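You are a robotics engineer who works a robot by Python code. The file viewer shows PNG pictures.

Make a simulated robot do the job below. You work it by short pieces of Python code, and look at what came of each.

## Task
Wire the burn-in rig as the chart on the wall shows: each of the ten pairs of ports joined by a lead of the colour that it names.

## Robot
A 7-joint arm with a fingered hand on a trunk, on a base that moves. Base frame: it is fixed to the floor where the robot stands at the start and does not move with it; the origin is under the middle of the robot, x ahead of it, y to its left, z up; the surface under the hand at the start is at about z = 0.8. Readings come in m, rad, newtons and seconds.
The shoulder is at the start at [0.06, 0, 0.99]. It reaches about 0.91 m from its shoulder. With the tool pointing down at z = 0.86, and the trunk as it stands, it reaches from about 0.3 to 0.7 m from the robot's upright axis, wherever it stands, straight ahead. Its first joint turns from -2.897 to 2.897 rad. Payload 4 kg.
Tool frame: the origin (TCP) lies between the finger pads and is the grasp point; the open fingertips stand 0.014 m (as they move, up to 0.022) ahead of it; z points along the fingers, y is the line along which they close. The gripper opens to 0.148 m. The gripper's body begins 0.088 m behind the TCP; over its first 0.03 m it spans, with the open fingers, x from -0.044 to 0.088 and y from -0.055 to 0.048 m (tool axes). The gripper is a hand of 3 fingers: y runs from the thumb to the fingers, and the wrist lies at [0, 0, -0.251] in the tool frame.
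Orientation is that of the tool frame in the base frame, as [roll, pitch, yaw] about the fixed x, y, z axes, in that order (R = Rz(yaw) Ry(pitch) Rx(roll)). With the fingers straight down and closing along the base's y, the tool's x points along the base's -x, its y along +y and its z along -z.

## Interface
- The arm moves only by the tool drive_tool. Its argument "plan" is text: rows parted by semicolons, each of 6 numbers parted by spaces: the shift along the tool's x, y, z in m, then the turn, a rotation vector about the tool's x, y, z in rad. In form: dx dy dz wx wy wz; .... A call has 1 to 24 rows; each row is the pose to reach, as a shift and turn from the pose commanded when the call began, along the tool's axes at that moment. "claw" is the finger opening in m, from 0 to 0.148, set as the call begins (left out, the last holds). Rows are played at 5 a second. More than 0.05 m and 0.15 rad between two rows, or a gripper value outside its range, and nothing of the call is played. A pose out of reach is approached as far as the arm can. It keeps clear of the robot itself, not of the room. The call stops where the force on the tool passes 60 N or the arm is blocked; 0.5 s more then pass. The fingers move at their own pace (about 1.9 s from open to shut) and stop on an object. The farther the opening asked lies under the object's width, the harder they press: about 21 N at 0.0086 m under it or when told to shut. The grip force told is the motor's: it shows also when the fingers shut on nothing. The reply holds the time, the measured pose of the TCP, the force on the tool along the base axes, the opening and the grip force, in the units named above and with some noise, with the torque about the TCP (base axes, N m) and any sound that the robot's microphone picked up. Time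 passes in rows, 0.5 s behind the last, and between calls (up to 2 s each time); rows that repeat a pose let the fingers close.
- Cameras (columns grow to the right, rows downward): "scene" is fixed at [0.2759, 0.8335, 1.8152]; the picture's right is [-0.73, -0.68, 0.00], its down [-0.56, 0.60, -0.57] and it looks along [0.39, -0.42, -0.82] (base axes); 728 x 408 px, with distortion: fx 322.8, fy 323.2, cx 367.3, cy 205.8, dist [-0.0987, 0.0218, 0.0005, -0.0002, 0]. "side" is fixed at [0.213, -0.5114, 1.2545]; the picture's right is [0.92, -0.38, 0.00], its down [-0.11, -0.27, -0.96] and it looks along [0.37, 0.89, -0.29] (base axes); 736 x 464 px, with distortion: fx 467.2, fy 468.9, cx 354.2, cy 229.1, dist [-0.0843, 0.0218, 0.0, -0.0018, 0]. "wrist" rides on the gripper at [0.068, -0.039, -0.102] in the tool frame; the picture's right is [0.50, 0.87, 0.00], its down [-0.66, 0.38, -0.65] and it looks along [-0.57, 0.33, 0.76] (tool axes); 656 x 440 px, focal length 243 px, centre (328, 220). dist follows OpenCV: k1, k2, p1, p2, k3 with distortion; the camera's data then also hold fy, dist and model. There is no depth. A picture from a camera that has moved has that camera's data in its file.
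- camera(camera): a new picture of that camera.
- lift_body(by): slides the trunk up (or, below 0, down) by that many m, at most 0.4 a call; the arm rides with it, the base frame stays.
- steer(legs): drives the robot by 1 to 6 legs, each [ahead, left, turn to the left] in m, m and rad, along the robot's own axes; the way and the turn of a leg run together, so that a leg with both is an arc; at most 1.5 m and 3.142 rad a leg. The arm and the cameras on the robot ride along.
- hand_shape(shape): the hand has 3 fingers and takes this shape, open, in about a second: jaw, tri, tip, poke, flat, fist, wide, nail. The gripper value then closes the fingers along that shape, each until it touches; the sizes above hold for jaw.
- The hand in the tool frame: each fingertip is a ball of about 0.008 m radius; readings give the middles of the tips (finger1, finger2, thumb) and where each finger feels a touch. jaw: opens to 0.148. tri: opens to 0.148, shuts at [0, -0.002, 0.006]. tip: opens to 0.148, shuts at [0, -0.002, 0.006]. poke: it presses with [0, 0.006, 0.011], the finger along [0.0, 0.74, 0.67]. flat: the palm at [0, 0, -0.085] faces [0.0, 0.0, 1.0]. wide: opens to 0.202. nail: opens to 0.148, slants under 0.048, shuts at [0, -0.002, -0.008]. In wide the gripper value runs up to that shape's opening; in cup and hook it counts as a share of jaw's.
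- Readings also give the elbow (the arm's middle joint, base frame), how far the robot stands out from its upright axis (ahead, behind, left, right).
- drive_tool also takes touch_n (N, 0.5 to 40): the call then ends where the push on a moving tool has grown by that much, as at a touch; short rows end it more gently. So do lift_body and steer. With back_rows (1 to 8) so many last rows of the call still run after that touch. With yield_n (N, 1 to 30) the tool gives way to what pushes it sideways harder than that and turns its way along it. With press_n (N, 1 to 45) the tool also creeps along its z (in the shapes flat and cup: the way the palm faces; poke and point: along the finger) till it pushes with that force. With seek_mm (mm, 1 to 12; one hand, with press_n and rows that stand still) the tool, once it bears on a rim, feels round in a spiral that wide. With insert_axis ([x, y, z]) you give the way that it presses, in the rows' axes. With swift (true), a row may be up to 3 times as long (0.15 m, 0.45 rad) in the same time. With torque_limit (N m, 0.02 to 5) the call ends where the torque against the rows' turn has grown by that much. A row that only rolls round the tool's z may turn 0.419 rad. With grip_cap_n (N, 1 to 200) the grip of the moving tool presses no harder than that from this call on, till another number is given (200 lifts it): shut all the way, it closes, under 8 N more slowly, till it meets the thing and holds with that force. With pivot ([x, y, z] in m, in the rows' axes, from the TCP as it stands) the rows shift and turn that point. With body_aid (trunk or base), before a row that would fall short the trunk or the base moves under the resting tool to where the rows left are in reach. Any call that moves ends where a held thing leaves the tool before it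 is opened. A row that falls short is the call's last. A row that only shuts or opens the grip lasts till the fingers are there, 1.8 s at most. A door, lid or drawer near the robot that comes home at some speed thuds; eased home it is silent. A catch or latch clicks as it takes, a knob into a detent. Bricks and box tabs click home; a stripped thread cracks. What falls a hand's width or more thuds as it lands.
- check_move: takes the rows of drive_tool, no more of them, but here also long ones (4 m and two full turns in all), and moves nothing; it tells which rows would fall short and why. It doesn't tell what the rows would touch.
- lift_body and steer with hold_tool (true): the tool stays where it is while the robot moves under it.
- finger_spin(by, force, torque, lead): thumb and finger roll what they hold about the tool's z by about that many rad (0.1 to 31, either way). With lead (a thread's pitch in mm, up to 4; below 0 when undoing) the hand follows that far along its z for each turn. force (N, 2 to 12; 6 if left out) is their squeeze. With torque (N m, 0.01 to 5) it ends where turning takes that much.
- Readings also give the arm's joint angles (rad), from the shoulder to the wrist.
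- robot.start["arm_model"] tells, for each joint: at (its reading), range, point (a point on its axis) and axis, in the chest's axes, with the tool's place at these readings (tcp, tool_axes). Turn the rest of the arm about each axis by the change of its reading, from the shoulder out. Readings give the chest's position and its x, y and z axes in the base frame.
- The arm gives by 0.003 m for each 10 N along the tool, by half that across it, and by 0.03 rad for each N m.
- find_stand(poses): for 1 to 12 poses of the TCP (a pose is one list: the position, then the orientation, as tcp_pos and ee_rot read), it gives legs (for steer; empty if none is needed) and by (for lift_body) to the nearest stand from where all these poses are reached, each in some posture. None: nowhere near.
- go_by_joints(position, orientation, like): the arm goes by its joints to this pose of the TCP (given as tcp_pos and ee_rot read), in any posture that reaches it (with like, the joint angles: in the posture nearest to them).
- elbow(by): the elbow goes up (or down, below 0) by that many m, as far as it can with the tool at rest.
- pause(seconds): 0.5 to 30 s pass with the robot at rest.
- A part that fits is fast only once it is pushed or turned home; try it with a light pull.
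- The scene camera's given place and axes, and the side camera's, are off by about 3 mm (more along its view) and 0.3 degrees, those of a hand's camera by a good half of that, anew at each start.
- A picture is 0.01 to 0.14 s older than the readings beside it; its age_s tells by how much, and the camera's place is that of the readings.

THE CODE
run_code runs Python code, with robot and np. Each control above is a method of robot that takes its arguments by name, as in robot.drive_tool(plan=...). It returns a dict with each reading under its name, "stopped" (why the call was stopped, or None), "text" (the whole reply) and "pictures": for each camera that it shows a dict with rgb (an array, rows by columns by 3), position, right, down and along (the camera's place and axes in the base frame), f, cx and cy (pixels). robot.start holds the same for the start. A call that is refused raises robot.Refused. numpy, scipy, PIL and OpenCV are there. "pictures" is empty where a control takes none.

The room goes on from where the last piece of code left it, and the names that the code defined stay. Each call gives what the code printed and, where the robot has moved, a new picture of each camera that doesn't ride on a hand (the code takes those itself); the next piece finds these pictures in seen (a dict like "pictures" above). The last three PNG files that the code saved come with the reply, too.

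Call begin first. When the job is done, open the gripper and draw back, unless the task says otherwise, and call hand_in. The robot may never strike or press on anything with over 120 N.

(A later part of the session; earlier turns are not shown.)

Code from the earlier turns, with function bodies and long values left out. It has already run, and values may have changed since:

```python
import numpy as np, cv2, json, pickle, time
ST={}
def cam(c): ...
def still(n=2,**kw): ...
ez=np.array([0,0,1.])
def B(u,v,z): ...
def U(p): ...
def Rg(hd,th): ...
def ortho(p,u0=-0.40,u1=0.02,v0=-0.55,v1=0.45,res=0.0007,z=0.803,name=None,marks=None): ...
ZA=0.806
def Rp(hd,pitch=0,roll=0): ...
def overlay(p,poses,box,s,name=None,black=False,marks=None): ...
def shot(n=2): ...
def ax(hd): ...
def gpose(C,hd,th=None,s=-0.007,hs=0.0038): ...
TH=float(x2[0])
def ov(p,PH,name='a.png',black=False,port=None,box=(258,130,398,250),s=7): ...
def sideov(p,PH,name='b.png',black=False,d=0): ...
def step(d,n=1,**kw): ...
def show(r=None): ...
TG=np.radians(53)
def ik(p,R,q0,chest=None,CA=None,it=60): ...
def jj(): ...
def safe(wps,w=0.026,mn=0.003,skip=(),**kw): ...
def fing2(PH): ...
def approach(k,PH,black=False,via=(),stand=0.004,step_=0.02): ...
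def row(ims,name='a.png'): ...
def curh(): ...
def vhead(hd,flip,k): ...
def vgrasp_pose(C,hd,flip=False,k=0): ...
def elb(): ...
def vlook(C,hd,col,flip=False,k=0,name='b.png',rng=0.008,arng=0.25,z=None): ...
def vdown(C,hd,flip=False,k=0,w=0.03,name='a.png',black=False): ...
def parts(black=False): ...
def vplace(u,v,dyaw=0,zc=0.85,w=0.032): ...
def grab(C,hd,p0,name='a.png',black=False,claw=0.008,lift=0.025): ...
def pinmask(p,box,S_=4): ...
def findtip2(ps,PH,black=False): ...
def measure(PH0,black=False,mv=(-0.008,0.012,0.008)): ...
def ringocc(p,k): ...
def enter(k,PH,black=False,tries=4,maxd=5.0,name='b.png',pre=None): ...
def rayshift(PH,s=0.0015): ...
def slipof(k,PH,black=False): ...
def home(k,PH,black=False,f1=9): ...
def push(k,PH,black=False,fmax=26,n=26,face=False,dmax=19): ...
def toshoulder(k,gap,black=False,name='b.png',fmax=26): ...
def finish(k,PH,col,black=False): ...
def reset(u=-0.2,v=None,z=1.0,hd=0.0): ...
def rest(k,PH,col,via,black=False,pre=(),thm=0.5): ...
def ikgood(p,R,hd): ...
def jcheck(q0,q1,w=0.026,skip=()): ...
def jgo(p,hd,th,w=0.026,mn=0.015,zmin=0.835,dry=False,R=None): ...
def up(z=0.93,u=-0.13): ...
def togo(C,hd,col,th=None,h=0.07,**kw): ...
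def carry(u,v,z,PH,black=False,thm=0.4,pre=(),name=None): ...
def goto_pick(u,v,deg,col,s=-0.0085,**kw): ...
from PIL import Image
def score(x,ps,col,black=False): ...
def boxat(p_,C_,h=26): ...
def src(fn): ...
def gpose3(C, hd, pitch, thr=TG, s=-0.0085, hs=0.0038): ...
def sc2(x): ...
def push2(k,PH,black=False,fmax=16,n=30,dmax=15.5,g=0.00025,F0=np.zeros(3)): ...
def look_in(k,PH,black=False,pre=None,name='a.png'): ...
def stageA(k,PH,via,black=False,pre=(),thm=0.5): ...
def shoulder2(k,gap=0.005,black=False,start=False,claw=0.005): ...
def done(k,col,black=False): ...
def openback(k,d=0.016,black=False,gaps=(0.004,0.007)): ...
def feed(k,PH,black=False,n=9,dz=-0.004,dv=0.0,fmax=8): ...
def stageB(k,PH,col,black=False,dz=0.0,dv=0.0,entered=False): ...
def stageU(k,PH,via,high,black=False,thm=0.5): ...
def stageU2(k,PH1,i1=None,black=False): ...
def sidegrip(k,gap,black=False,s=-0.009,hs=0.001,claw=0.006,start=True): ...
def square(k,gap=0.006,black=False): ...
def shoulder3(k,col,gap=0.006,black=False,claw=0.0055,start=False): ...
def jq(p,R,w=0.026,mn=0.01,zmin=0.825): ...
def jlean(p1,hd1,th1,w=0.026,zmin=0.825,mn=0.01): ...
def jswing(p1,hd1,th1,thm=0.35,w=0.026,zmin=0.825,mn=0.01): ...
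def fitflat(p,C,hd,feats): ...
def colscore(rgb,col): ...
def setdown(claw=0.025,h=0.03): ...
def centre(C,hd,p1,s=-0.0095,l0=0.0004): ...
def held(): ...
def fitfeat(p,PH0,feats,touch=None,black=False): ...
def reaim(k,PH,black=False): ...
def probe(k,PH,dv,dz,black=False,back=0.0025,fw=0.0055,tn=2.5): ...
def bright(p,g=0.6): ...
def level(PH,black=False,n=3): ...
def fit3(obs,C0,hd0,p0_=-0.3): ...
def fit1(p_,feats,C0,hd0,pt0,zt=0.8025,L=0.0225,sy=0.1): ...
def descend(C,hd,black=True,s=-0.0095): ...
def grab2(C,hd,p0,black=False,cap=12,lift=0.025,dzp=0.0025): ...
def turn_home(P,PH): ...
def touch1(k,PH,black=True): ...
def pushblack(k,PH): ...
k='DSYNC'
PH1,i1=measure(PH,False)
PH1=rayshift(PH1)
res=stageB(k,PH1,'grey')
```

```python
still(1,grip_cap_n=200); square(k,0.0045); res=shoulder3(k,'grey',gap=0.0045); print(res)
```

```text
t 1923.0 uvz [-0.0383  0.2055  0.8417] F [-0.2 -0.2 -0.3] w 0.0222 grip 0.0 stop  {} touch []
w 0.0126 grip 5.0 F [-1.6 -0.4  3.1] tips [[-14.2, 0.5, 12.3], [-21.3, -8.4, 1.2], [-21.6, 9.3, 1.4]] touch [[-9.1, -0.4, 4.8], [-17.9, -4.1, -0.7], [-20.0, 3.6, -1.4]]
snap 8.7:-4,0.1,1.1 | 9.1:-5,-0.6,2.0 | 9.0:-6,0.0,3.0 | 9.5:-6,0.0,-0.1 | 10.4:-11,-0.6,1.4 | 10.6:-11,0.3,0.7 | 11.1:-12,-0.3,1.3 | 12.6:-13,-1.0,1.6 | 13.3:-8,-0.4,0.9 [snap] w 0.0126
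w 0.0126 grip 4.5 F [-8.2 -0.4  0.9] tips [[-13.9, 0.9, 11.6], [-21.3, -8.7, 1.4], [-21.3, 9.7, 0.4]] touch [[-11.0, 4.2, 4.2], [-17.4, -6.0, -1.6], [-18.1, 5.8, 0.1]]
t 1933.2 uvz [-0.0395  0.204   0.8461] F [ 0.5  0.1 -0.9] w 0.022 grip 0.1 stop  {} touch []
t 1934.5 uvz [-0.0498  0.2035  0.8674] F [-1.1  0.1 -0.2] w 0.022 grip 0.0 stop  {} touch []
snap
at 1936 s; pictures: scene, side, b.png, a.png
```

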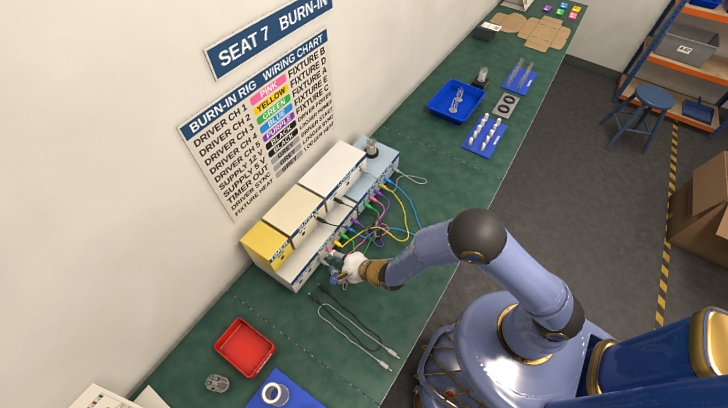

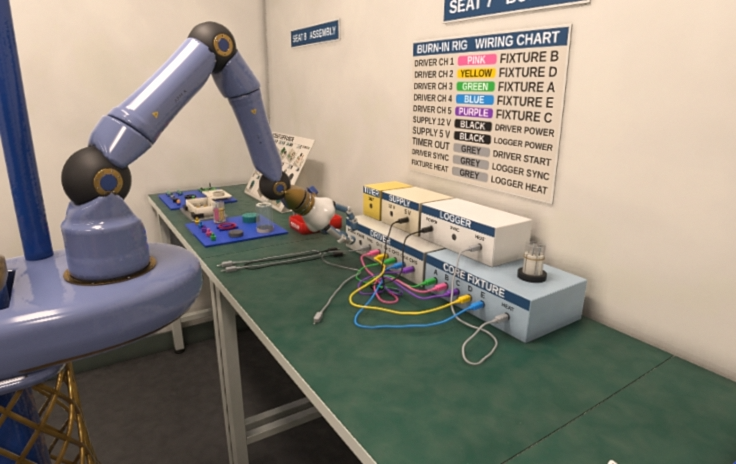

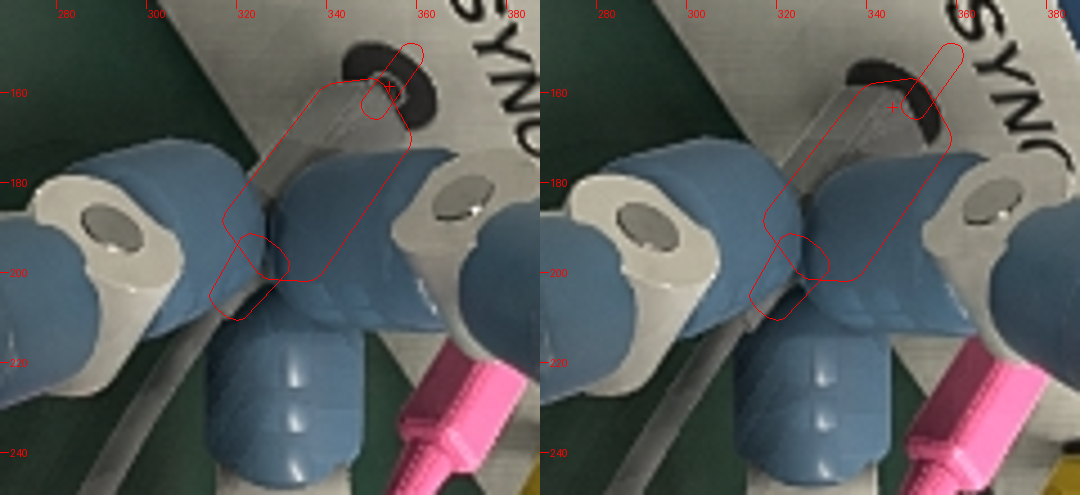

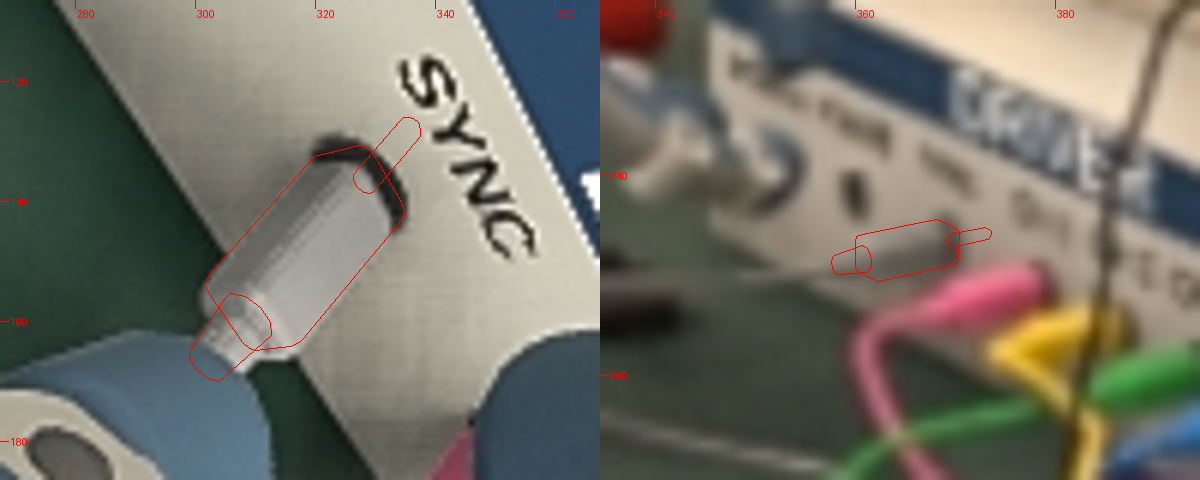

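```python
up(); jswing(B(-0.15,0.0,0.99),TH,TG); ortho(cam('scene'),name='a.png',v0=-0.2,v1=0.5)
```

```text
at 1938 s; pictures: scene, side, a.png
```

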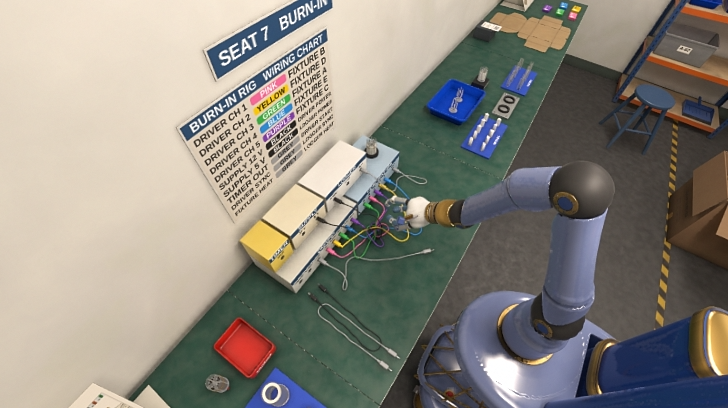

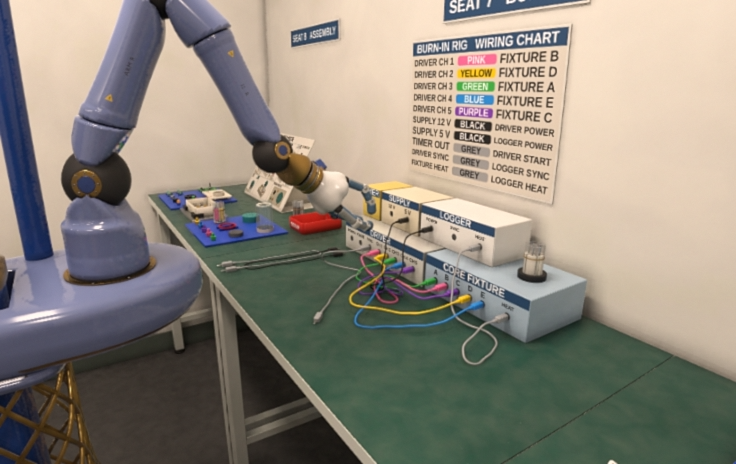

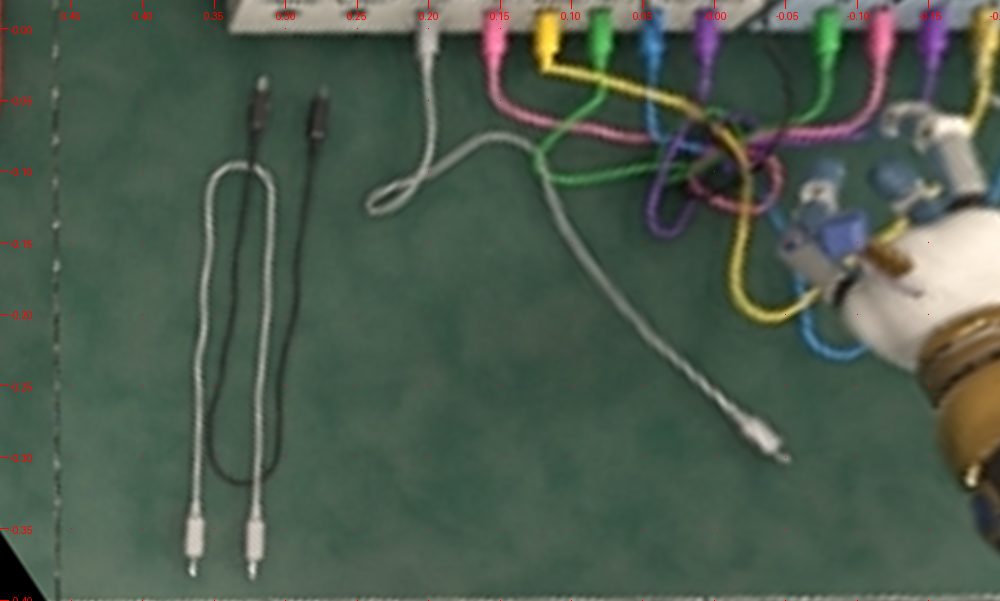

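```python
C,hd,p=togo(B(-0.063,0.277,ZA),TH+np.radians(-5),'black',name='b.png',rng=0.004,arng=0.12); jj()
Image.fromarray(bright(p)['rgb']).resize((1312,880)).save('a.png')
```

```text
fit [-0.0649  0.2722  0.806 ] -14.8 q 0.57
q [-0.408, 0.836, 0.017, 2.098, 0.625, -0.754, 0.888] elbow [-0.39  0.22  1.31]
at 1942 s; pictures: scene, side, b.png, a.png
```

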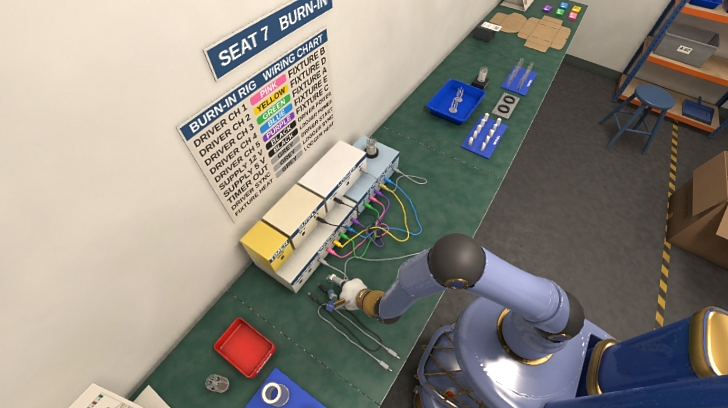

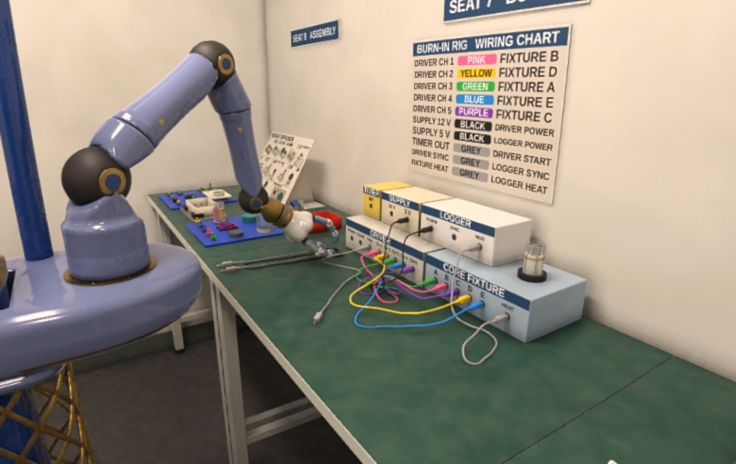

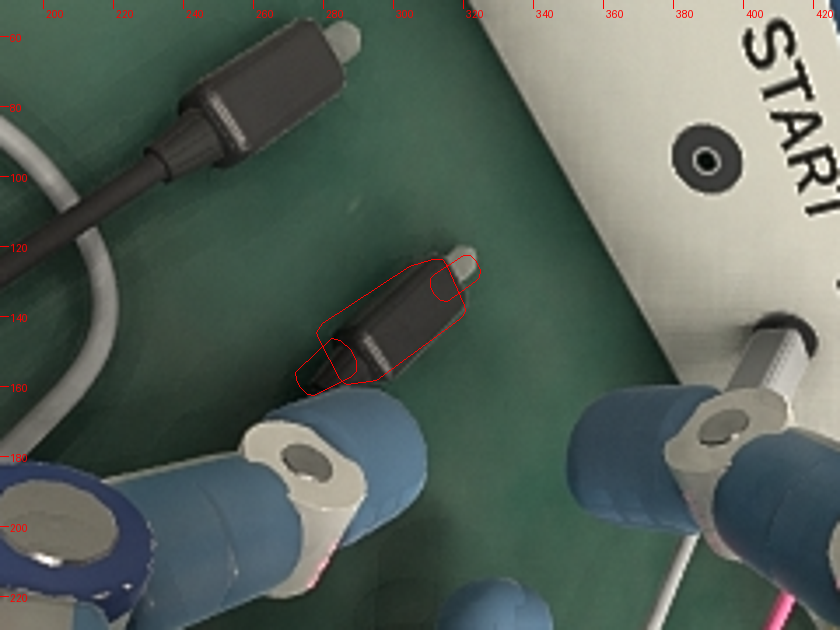

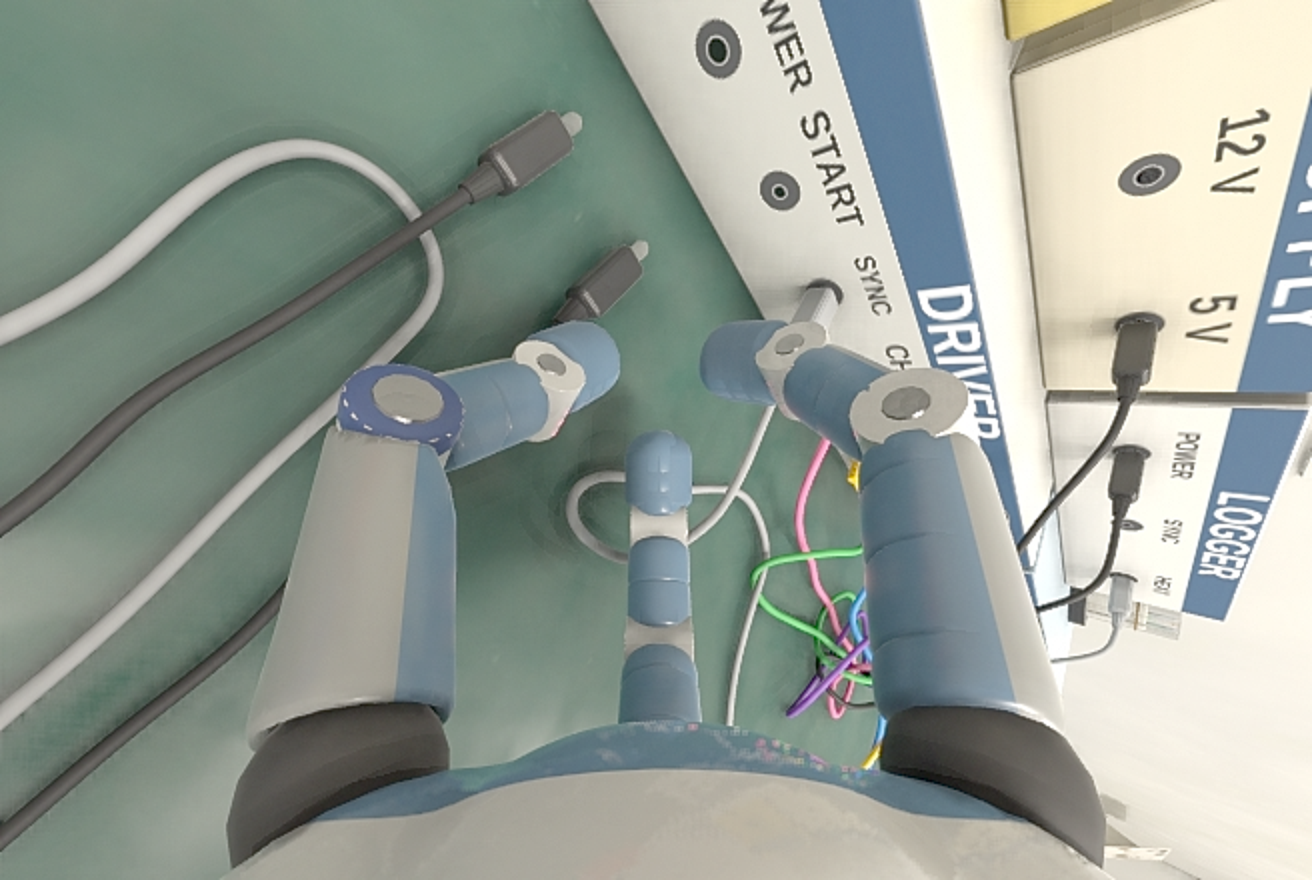

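```python
src(fitflat)
C,hd=fitflat(p,C,hd,[(0.0225,(321.5,121.3)),(-0.0135,(289.5,151.3))])
print(U(C),np.degrees(hd-TH))
overlay(bright(p),[(C,Rp(hd))],(258,100,348,180),8,'b.png',True)
```

```text
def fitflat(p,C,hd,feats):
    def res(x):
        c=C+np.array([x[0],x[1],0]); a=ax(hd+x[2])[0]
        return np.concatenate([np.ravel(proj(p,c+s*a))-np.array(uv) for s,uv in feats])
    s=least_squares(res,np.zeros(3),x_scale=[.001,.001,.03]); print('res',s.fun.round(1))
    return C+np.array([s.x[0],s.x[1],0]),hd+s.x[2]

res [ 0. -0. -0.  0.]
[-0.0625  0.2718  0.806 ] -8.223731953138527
at 1942 s; pictures: b.png
```

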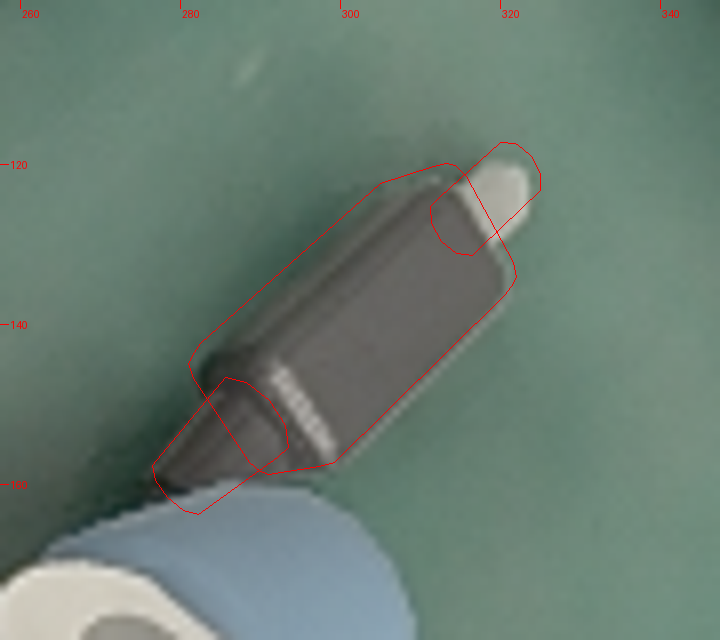

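```python
p1=descend(C,hd)
```

```text
t 1947.7 uvz [-0.0729  0.2729  0.8217] F [0.3 0.2 2.3] w 0.0259 grip 0.0 stop  {} touch [0, 0, 1]
[[7.3, -0.6, 28.3], [-12.3, -18.9, 2.0], [-12.0, 18.6, 3.7]]
at 1948 s; pictures: scene, side, a.png
```

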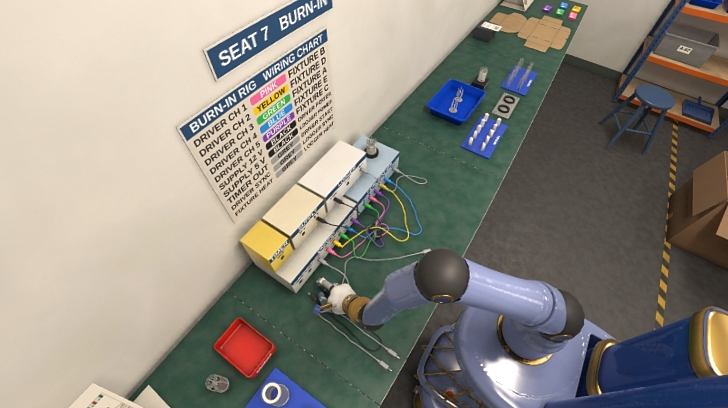

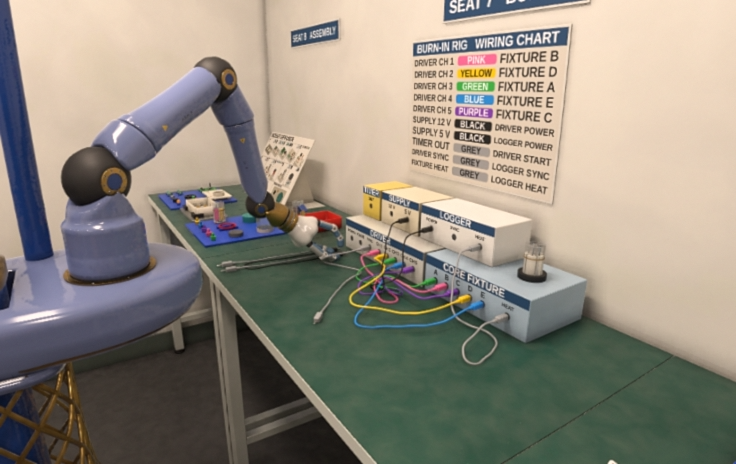

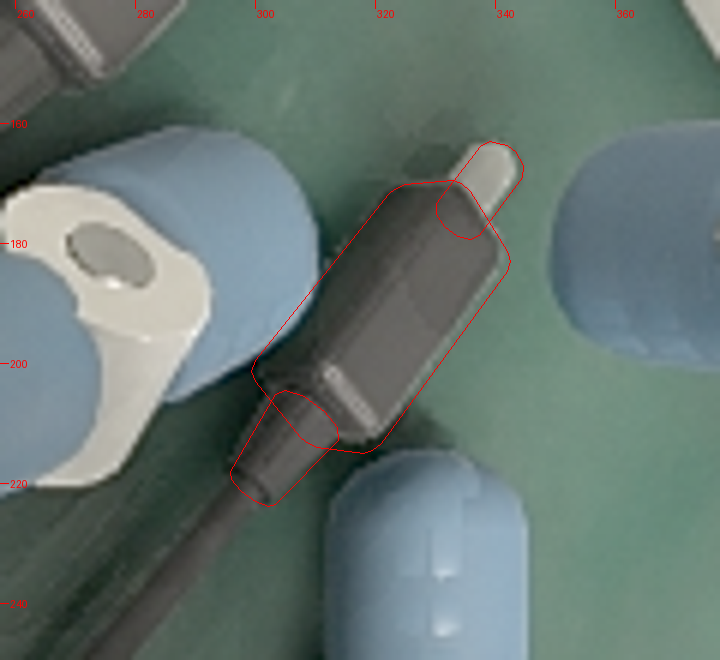

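```python
p2=centre(C,hd,p1,s=-0.0105,l0=0)
PH,p,ia,ib=grab2(C,hd,p2,True); row([ia,ib]); show()
for (u,v,d) in [(-0.19,0.18,-10),(-0.18,0.18,-20),(-0.20,0.19,-25)]:
    G,R=gpose(B(u,v,ZA),TH+np.radians(d),None,s=-0.0105)
    q,e=ik(G,R,np.array(ST['r']['joint angles']),it=200); print(u,v,d,q.round(2),round(e,4))
```

```text
shift 1.7 0.1
[[8.3, -0.9, 27.1], [-11.0, -19.6, 2.1], [-10.9, 17.0, 3.0]]
w 0.0135 grip 12.0 F [ 0.  -0.2  3.7] tips [[-4.7, 0.4, 12.9], [-7.5, -13.4, 4.0], [-9.9, 10.1, 3.1]] touch [[-1.0, -3.8, 6.4], [-8.2, -7.6, 4.1], [-8.1, 5.0, 3.5]]
pinch at [-8.  -1.5  3.8]
w 0.0124 grip 8.5 F [-0.1  0.1 -0.2] tips [[-4.7, 1.8, 12.9], [-7.3, -11.8, 3.8], [-8.8, 11.1, 2.2]] touch [[-2.2, -2.0, 6.9], [-8.0, -5.9, 3.6], [-8.2, 5.8, 3.3]]
t 1960.6 uvz [-0.07    0.273   0.8403] F [-0.1  0.1 -0.2] w 0.0124 grip 8.5 stop  {} touch [1, 1, 1]
-0.19 0.18 -10 [-0.39  0.87  0.02  2.43  0.54 -1.06  1.13] 0.0
-0.18 0.18 -20 [-0.47  0.87  0.01  2.33  0.83 -0.97  1.09] 0.0
-0.2 0.19 -25 [-0.57  0.87  0.01  2.32  1.01 -0.96  1.09] 0.0
at 1961 s; pictures: scene, side, a.png
```

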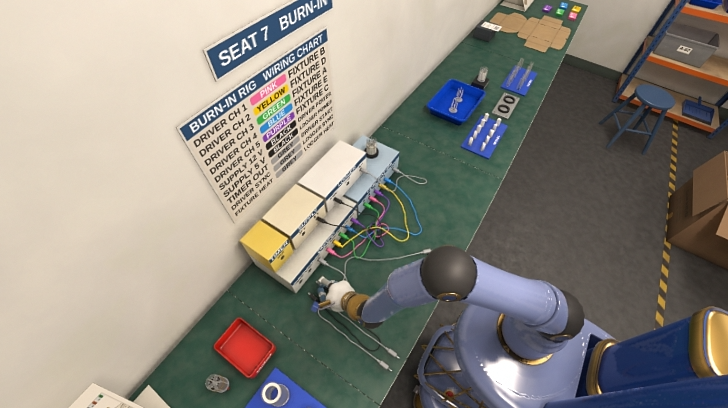

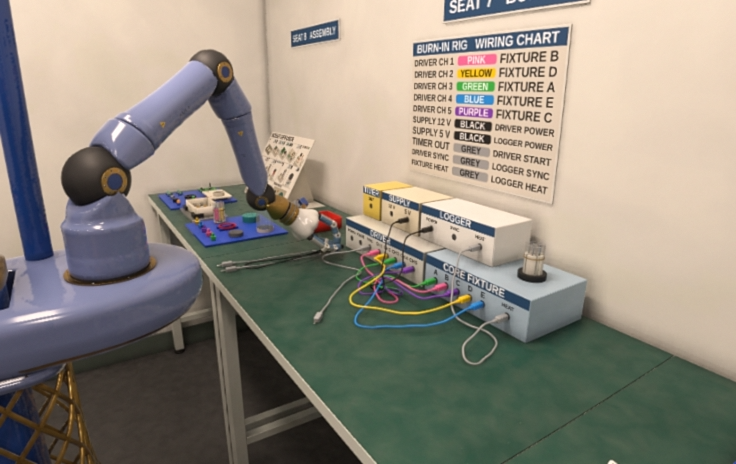

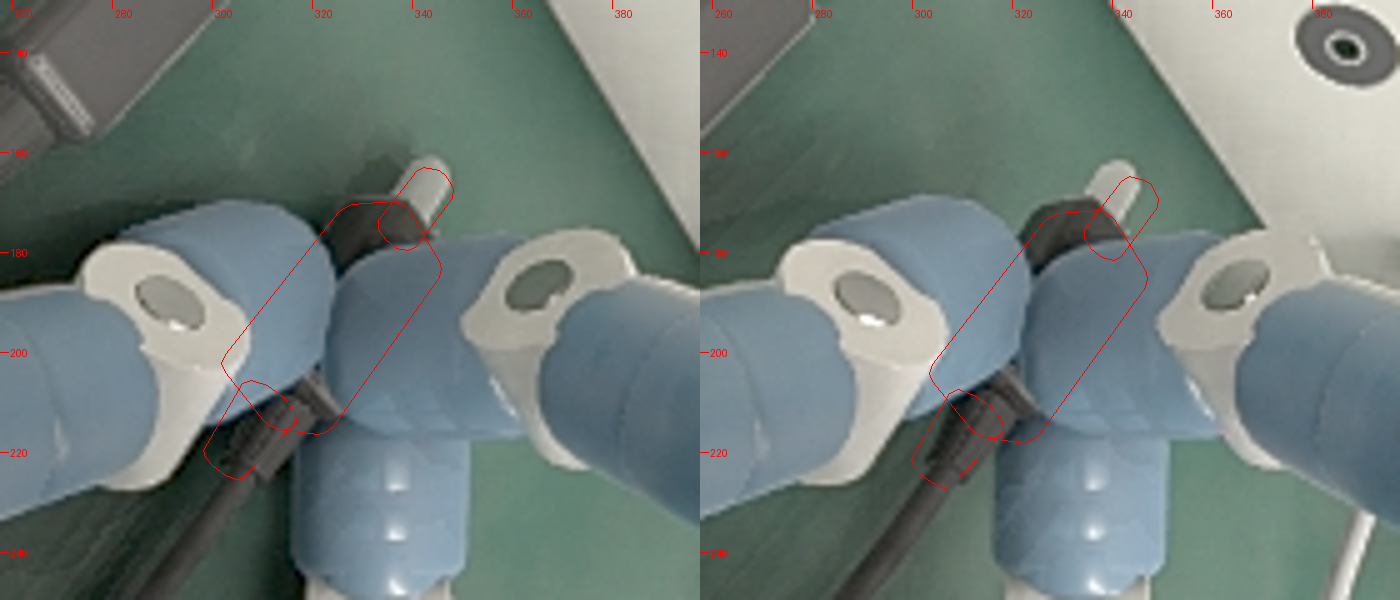

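```python
G,R=gpose(B(-0.175,0.175,ZA),TH+np.radians(-25),None,s=-0.009)
step(ez*0.025,3)
safe([(G+0.045*ez,R),(G+0.012*ez,R)],w=0.014,step=0.015); fing2(PH)
setdown(); step(ez*0.02,3); p=shot(); Image.fromarray(bright(p)['rgb']).resize((984,660)).save('b.png')
up(); ortho(cam('scene'),name='a.png',v0=-0.2,v1=0.5)
```

```text
w 0.0113 grip 8.4 F [ 0.1  0.6 -0.1] tips [[-3.9, 1.4, 13.2], [-7.7, -10.6, 3.1], [-8.8, 11.1, 2.2]] touch [[-2.8, -0.5, 5.3], [-7.8, -4.2, 3.7], [-9.2, 6.6, 3.5]]
t 1973.6 uvz [-0.1851  0.1762  0.8194] F [-0.5 -2.6  7.4] w 0.0252 grip 0.0 stop  {} touch [0, 1, 1]
at 1976 s; pictures: scene, side, b.png, a.png
```

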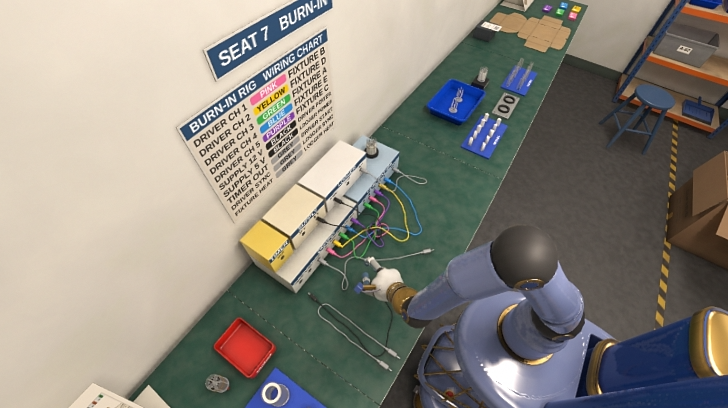

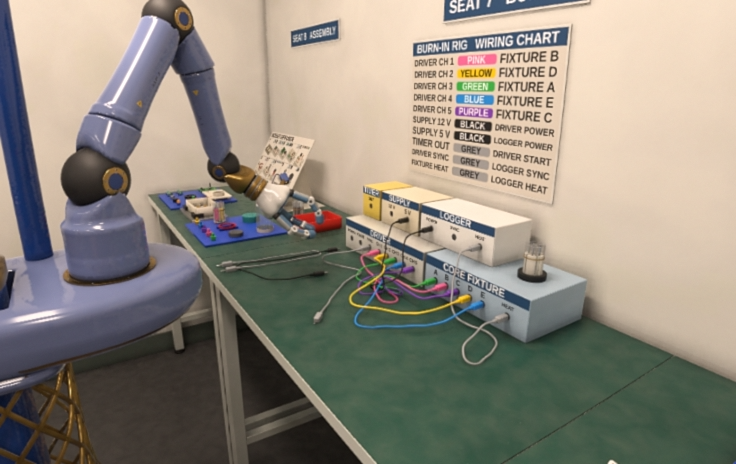

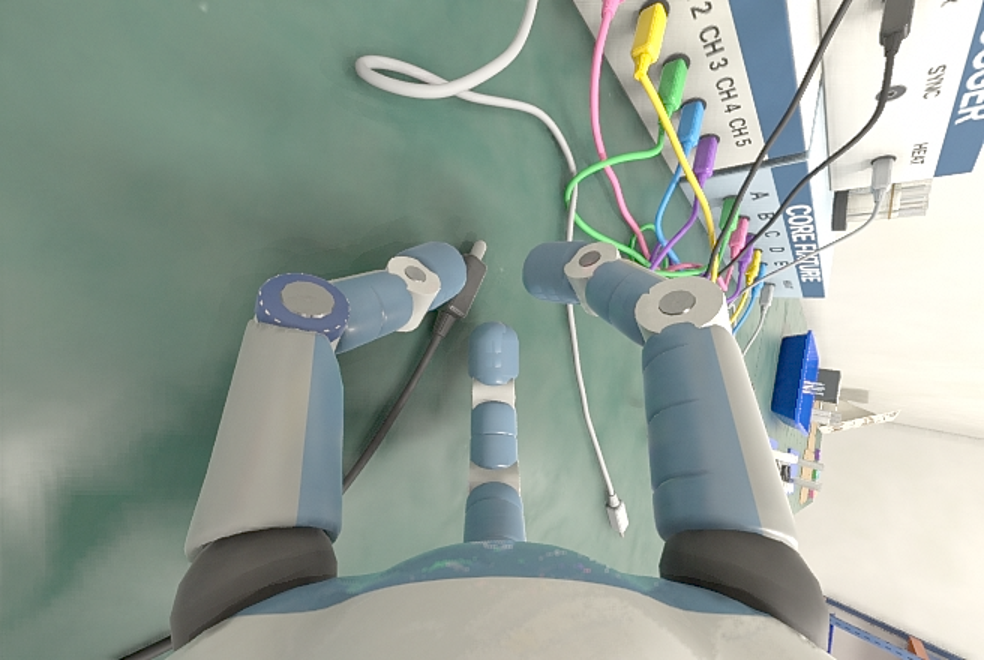

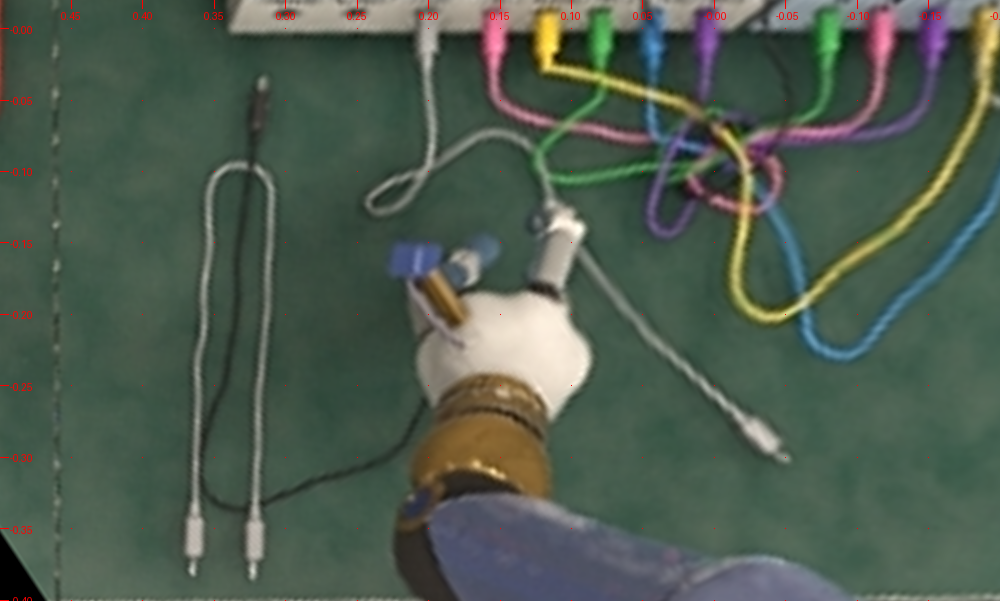

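```python
C,hd,p=togo(B(-0.055,0.313,ZA),TH+np.radians(-6),'black',name='b.png',rng=0.004,arng=0.12); jj()
overlay(bright(p),[(C,Rp(hd))],(258,90,358,180),8,'b.png',True)
```

```text
fit [-0.0587  0.3137  0.806 ] -11.7 q 0.62
q [-0.48, 0.862, 0.037, 2.004, 0.805, -0.733, 0.777] elbow [-0.39  0.24  1.3 ]
at 1979 s; pictures: scene, side, b.png
```

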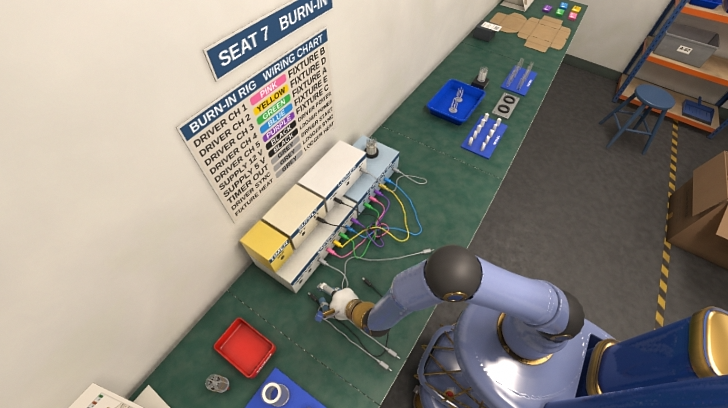

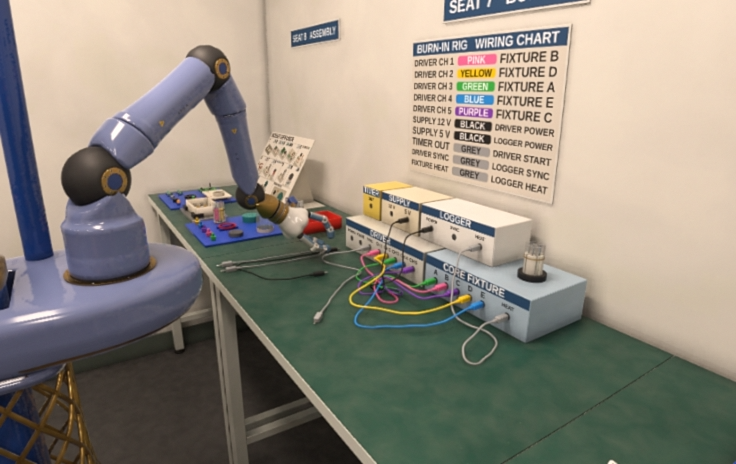

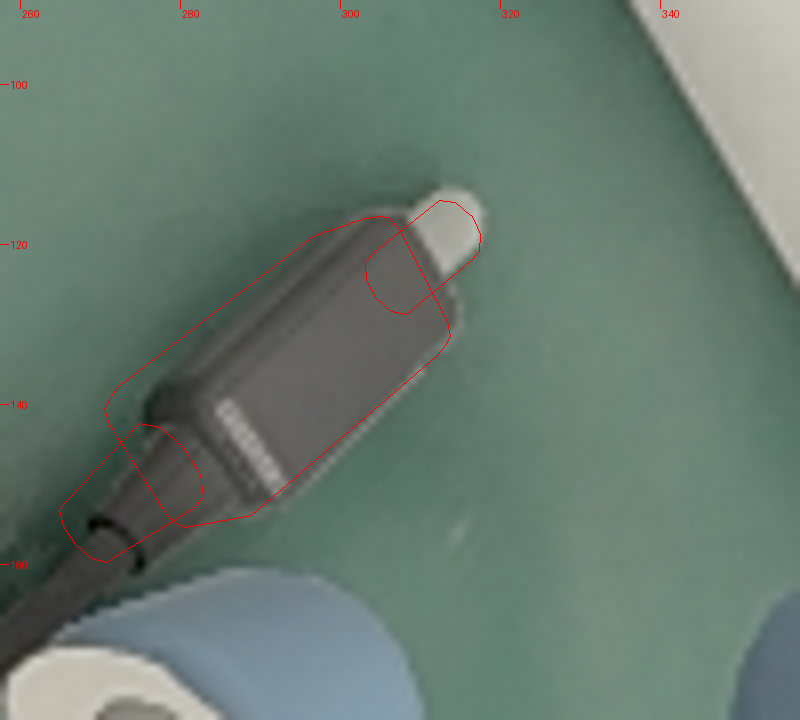

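```python
C,hd=fitflat(p,C,hd,[(0.0225,(314.5,116.8)),(-0.0135,(281.5,147.3)),(-0.023,(271.7,157.8))])
print(U(C),np.degrees(hd-TH))
p1=descend(C,hd)
```

```text
res [ 0.1 -0.2  0.   0.7 -0.1 -0.5]
[-0.0574  0.313   0.806 ] -8.38948944174976
t 1985.4 uvz [-0.0677  0.3158  0.8198] F [0.5 0.5 2.6] w 0.0266 grip 0.0 stop  {} touch [0, 0, 1]
[[6.8, 1.5, 26.7], [-12.9, -16.3, 3.5], [-12.1, 17.7, 3.1]]
at 1985 s; pictures: scene, side, a.png
```

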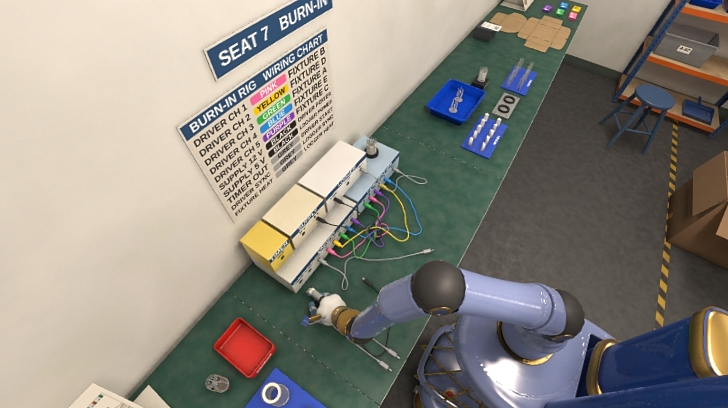

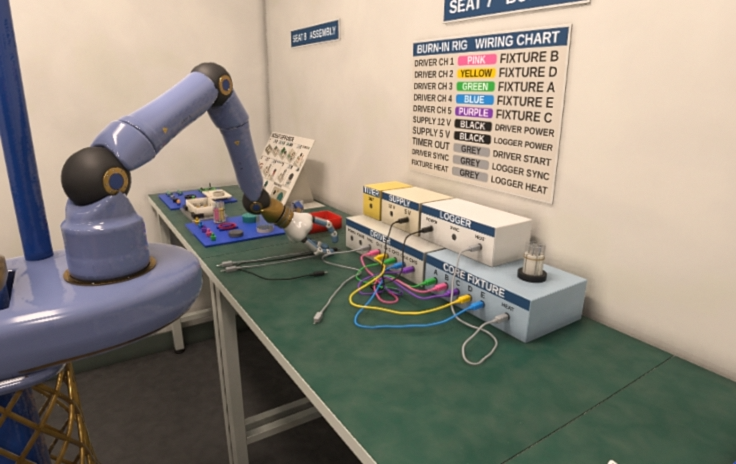

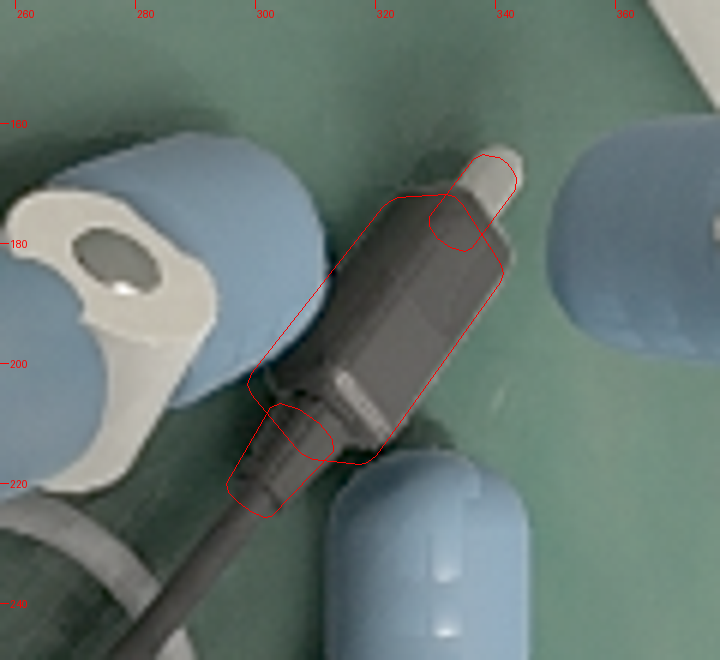

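```python
C=C+0.001*ax(hd)[0]
p2=centre(C,hd,p1,s=-0.011,l0=0)
PH,p,ia,ib=grab2(C,hd,p2,True,dzp=0.003); row([ia,ib]); show()
```

```text
shift 2.5 -0.7
[[6.2, 1.0, 28.2], [-13.4, -16.9, 5.1], [-12.9, 18.6, 3.5]]
w 0.0097 grip 11.9 F [-0.9  1.4  5.9] tips [[-4.4, 0.9, 12.5], [-9.7, -12.8, 2.6], [-9.5, 9.7, 2.9]] touch [[1.0, 0.1, 5.2], [-9.8, -6.1, 3.1], [-10.1, 5.4, 2.8]]
pinch at [-10.7  -0.5   2.1]
w 0.0099 grip 9.0 F [ 0.   0.  -0.1] tips [[-5.8, 0.4, 11.3], [-10.5, -11.4, 1.6], [-9.5, 12.0, 1.9]] touch [[-4.6, 2.3, 4.1], [-10.7, -5.8, 2.2], [-10.5, 5.7, 2.0]]
t 1999.9 uvz [-0.0645  0.3129  0.8398] F [ 0.   0.  -0.1] w 0.0099 grip 9.0 stop  {} touch [1, 1, 1]
at 2000 s; pictures: scene, side, a.png
```

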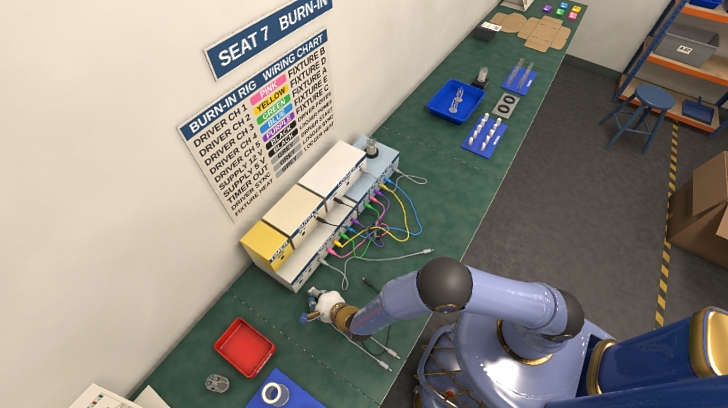

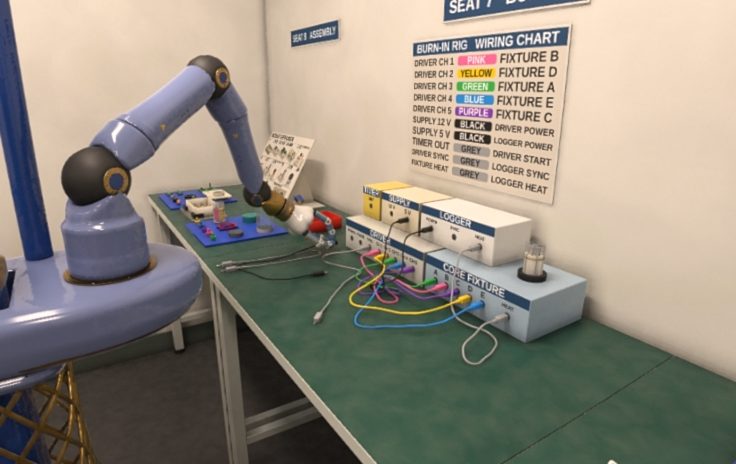

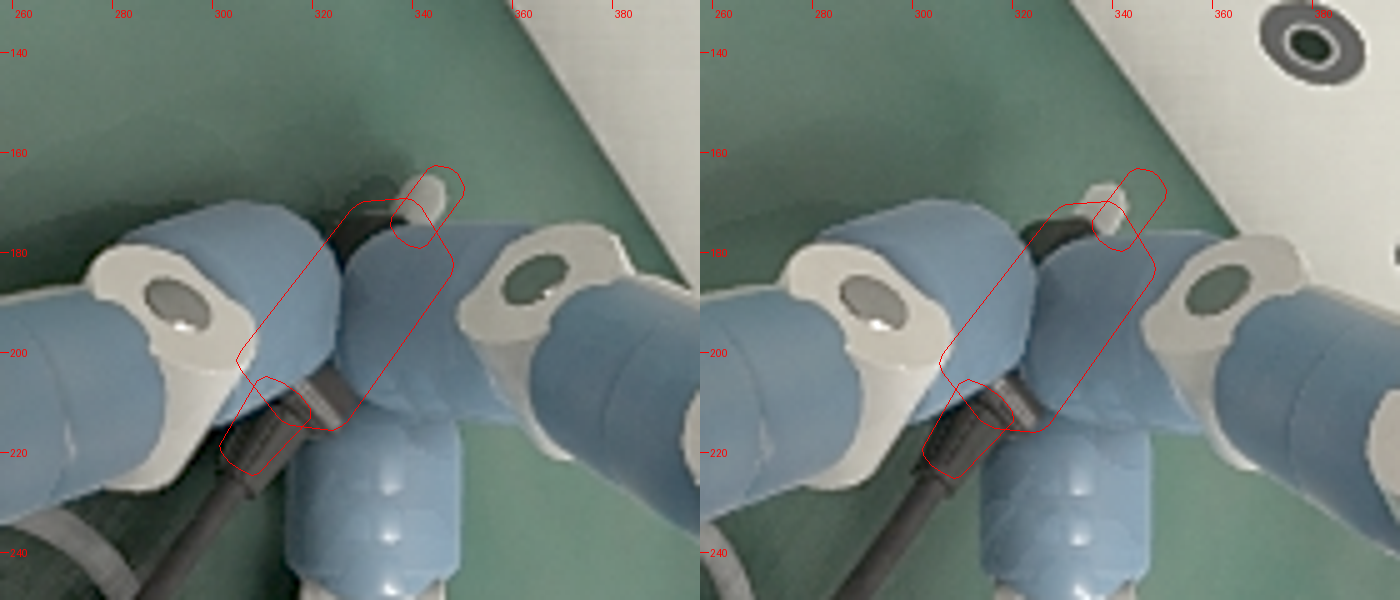

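```python
k='DPOW'; src(fitfeat); src(reaim); src(level); src(probe); src(rayshift)
safe([(B(-0.085,0.299,0.862),Rg(TH,TG))],w=0.014,step=0.01); fing2(PH); p=shot()
ov(bright(p),PH,'a.png',True,box=(290,150,370,240),s=8); sideov(p,PH,'b.png',True)
```

```text
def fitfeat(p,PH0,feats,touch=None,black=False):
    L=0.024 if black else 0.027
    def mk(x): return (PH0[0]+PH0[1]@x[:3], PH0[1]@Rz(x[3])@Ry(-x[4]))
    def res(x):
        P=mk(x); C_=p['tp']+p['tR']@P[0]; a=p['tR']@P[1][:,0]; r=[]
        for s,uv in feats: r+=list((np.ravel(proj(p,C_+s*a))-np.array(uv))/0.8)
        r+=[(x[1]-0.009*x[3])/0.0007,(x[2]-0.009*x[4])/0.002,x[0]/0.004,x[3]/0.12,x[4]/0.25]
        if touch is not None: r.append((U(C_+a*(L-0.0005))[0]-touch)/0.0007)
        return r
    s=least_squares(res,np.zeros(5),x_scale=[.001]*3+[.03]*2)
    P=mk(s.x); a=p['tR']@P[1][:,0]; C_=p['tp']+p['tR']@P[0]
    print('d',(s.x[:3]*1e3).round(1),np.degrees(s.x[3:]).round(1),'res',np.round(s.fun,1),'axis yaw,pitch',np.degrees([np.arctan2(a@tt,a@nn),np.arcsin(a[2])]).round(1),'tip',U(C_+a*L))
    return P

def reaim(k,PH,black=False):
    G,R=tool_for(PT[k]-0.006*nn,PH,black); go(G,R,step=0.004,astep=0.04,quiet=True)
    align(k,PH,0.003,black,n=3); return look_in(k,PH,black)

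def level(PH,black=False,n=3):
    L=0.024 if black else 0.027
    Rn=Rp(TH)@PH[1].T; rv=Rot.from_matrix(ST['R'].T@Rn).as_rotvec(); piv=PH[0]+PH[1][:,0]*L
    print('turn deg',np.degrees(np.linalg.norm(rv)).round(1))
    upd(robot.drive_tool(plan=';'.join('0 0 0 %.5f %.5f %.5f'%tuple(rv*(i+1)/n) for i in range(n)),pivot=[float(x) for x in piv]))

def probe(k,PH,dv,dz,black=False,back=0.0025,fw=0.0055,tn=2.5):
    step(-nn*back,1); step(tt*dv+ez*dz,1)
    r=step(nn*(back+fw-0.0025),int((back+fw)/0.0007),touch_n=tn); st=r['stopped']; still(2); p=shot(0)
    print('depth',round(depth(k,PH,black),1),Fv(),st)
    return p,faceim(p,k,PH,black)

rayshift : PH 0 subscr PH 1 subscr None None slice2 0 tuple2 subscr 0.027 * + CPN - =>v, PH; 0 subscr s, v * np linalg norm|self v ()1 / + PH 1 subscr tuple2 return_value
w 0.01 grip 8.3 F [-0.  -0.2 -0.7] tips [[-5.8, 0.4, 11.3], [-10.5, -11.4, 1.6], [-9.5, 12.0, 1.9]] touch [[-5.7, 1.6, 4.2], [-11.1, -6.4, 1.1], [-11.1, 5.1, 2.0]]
at 2002 s; pictures: scene, side, a.png, b.png
```

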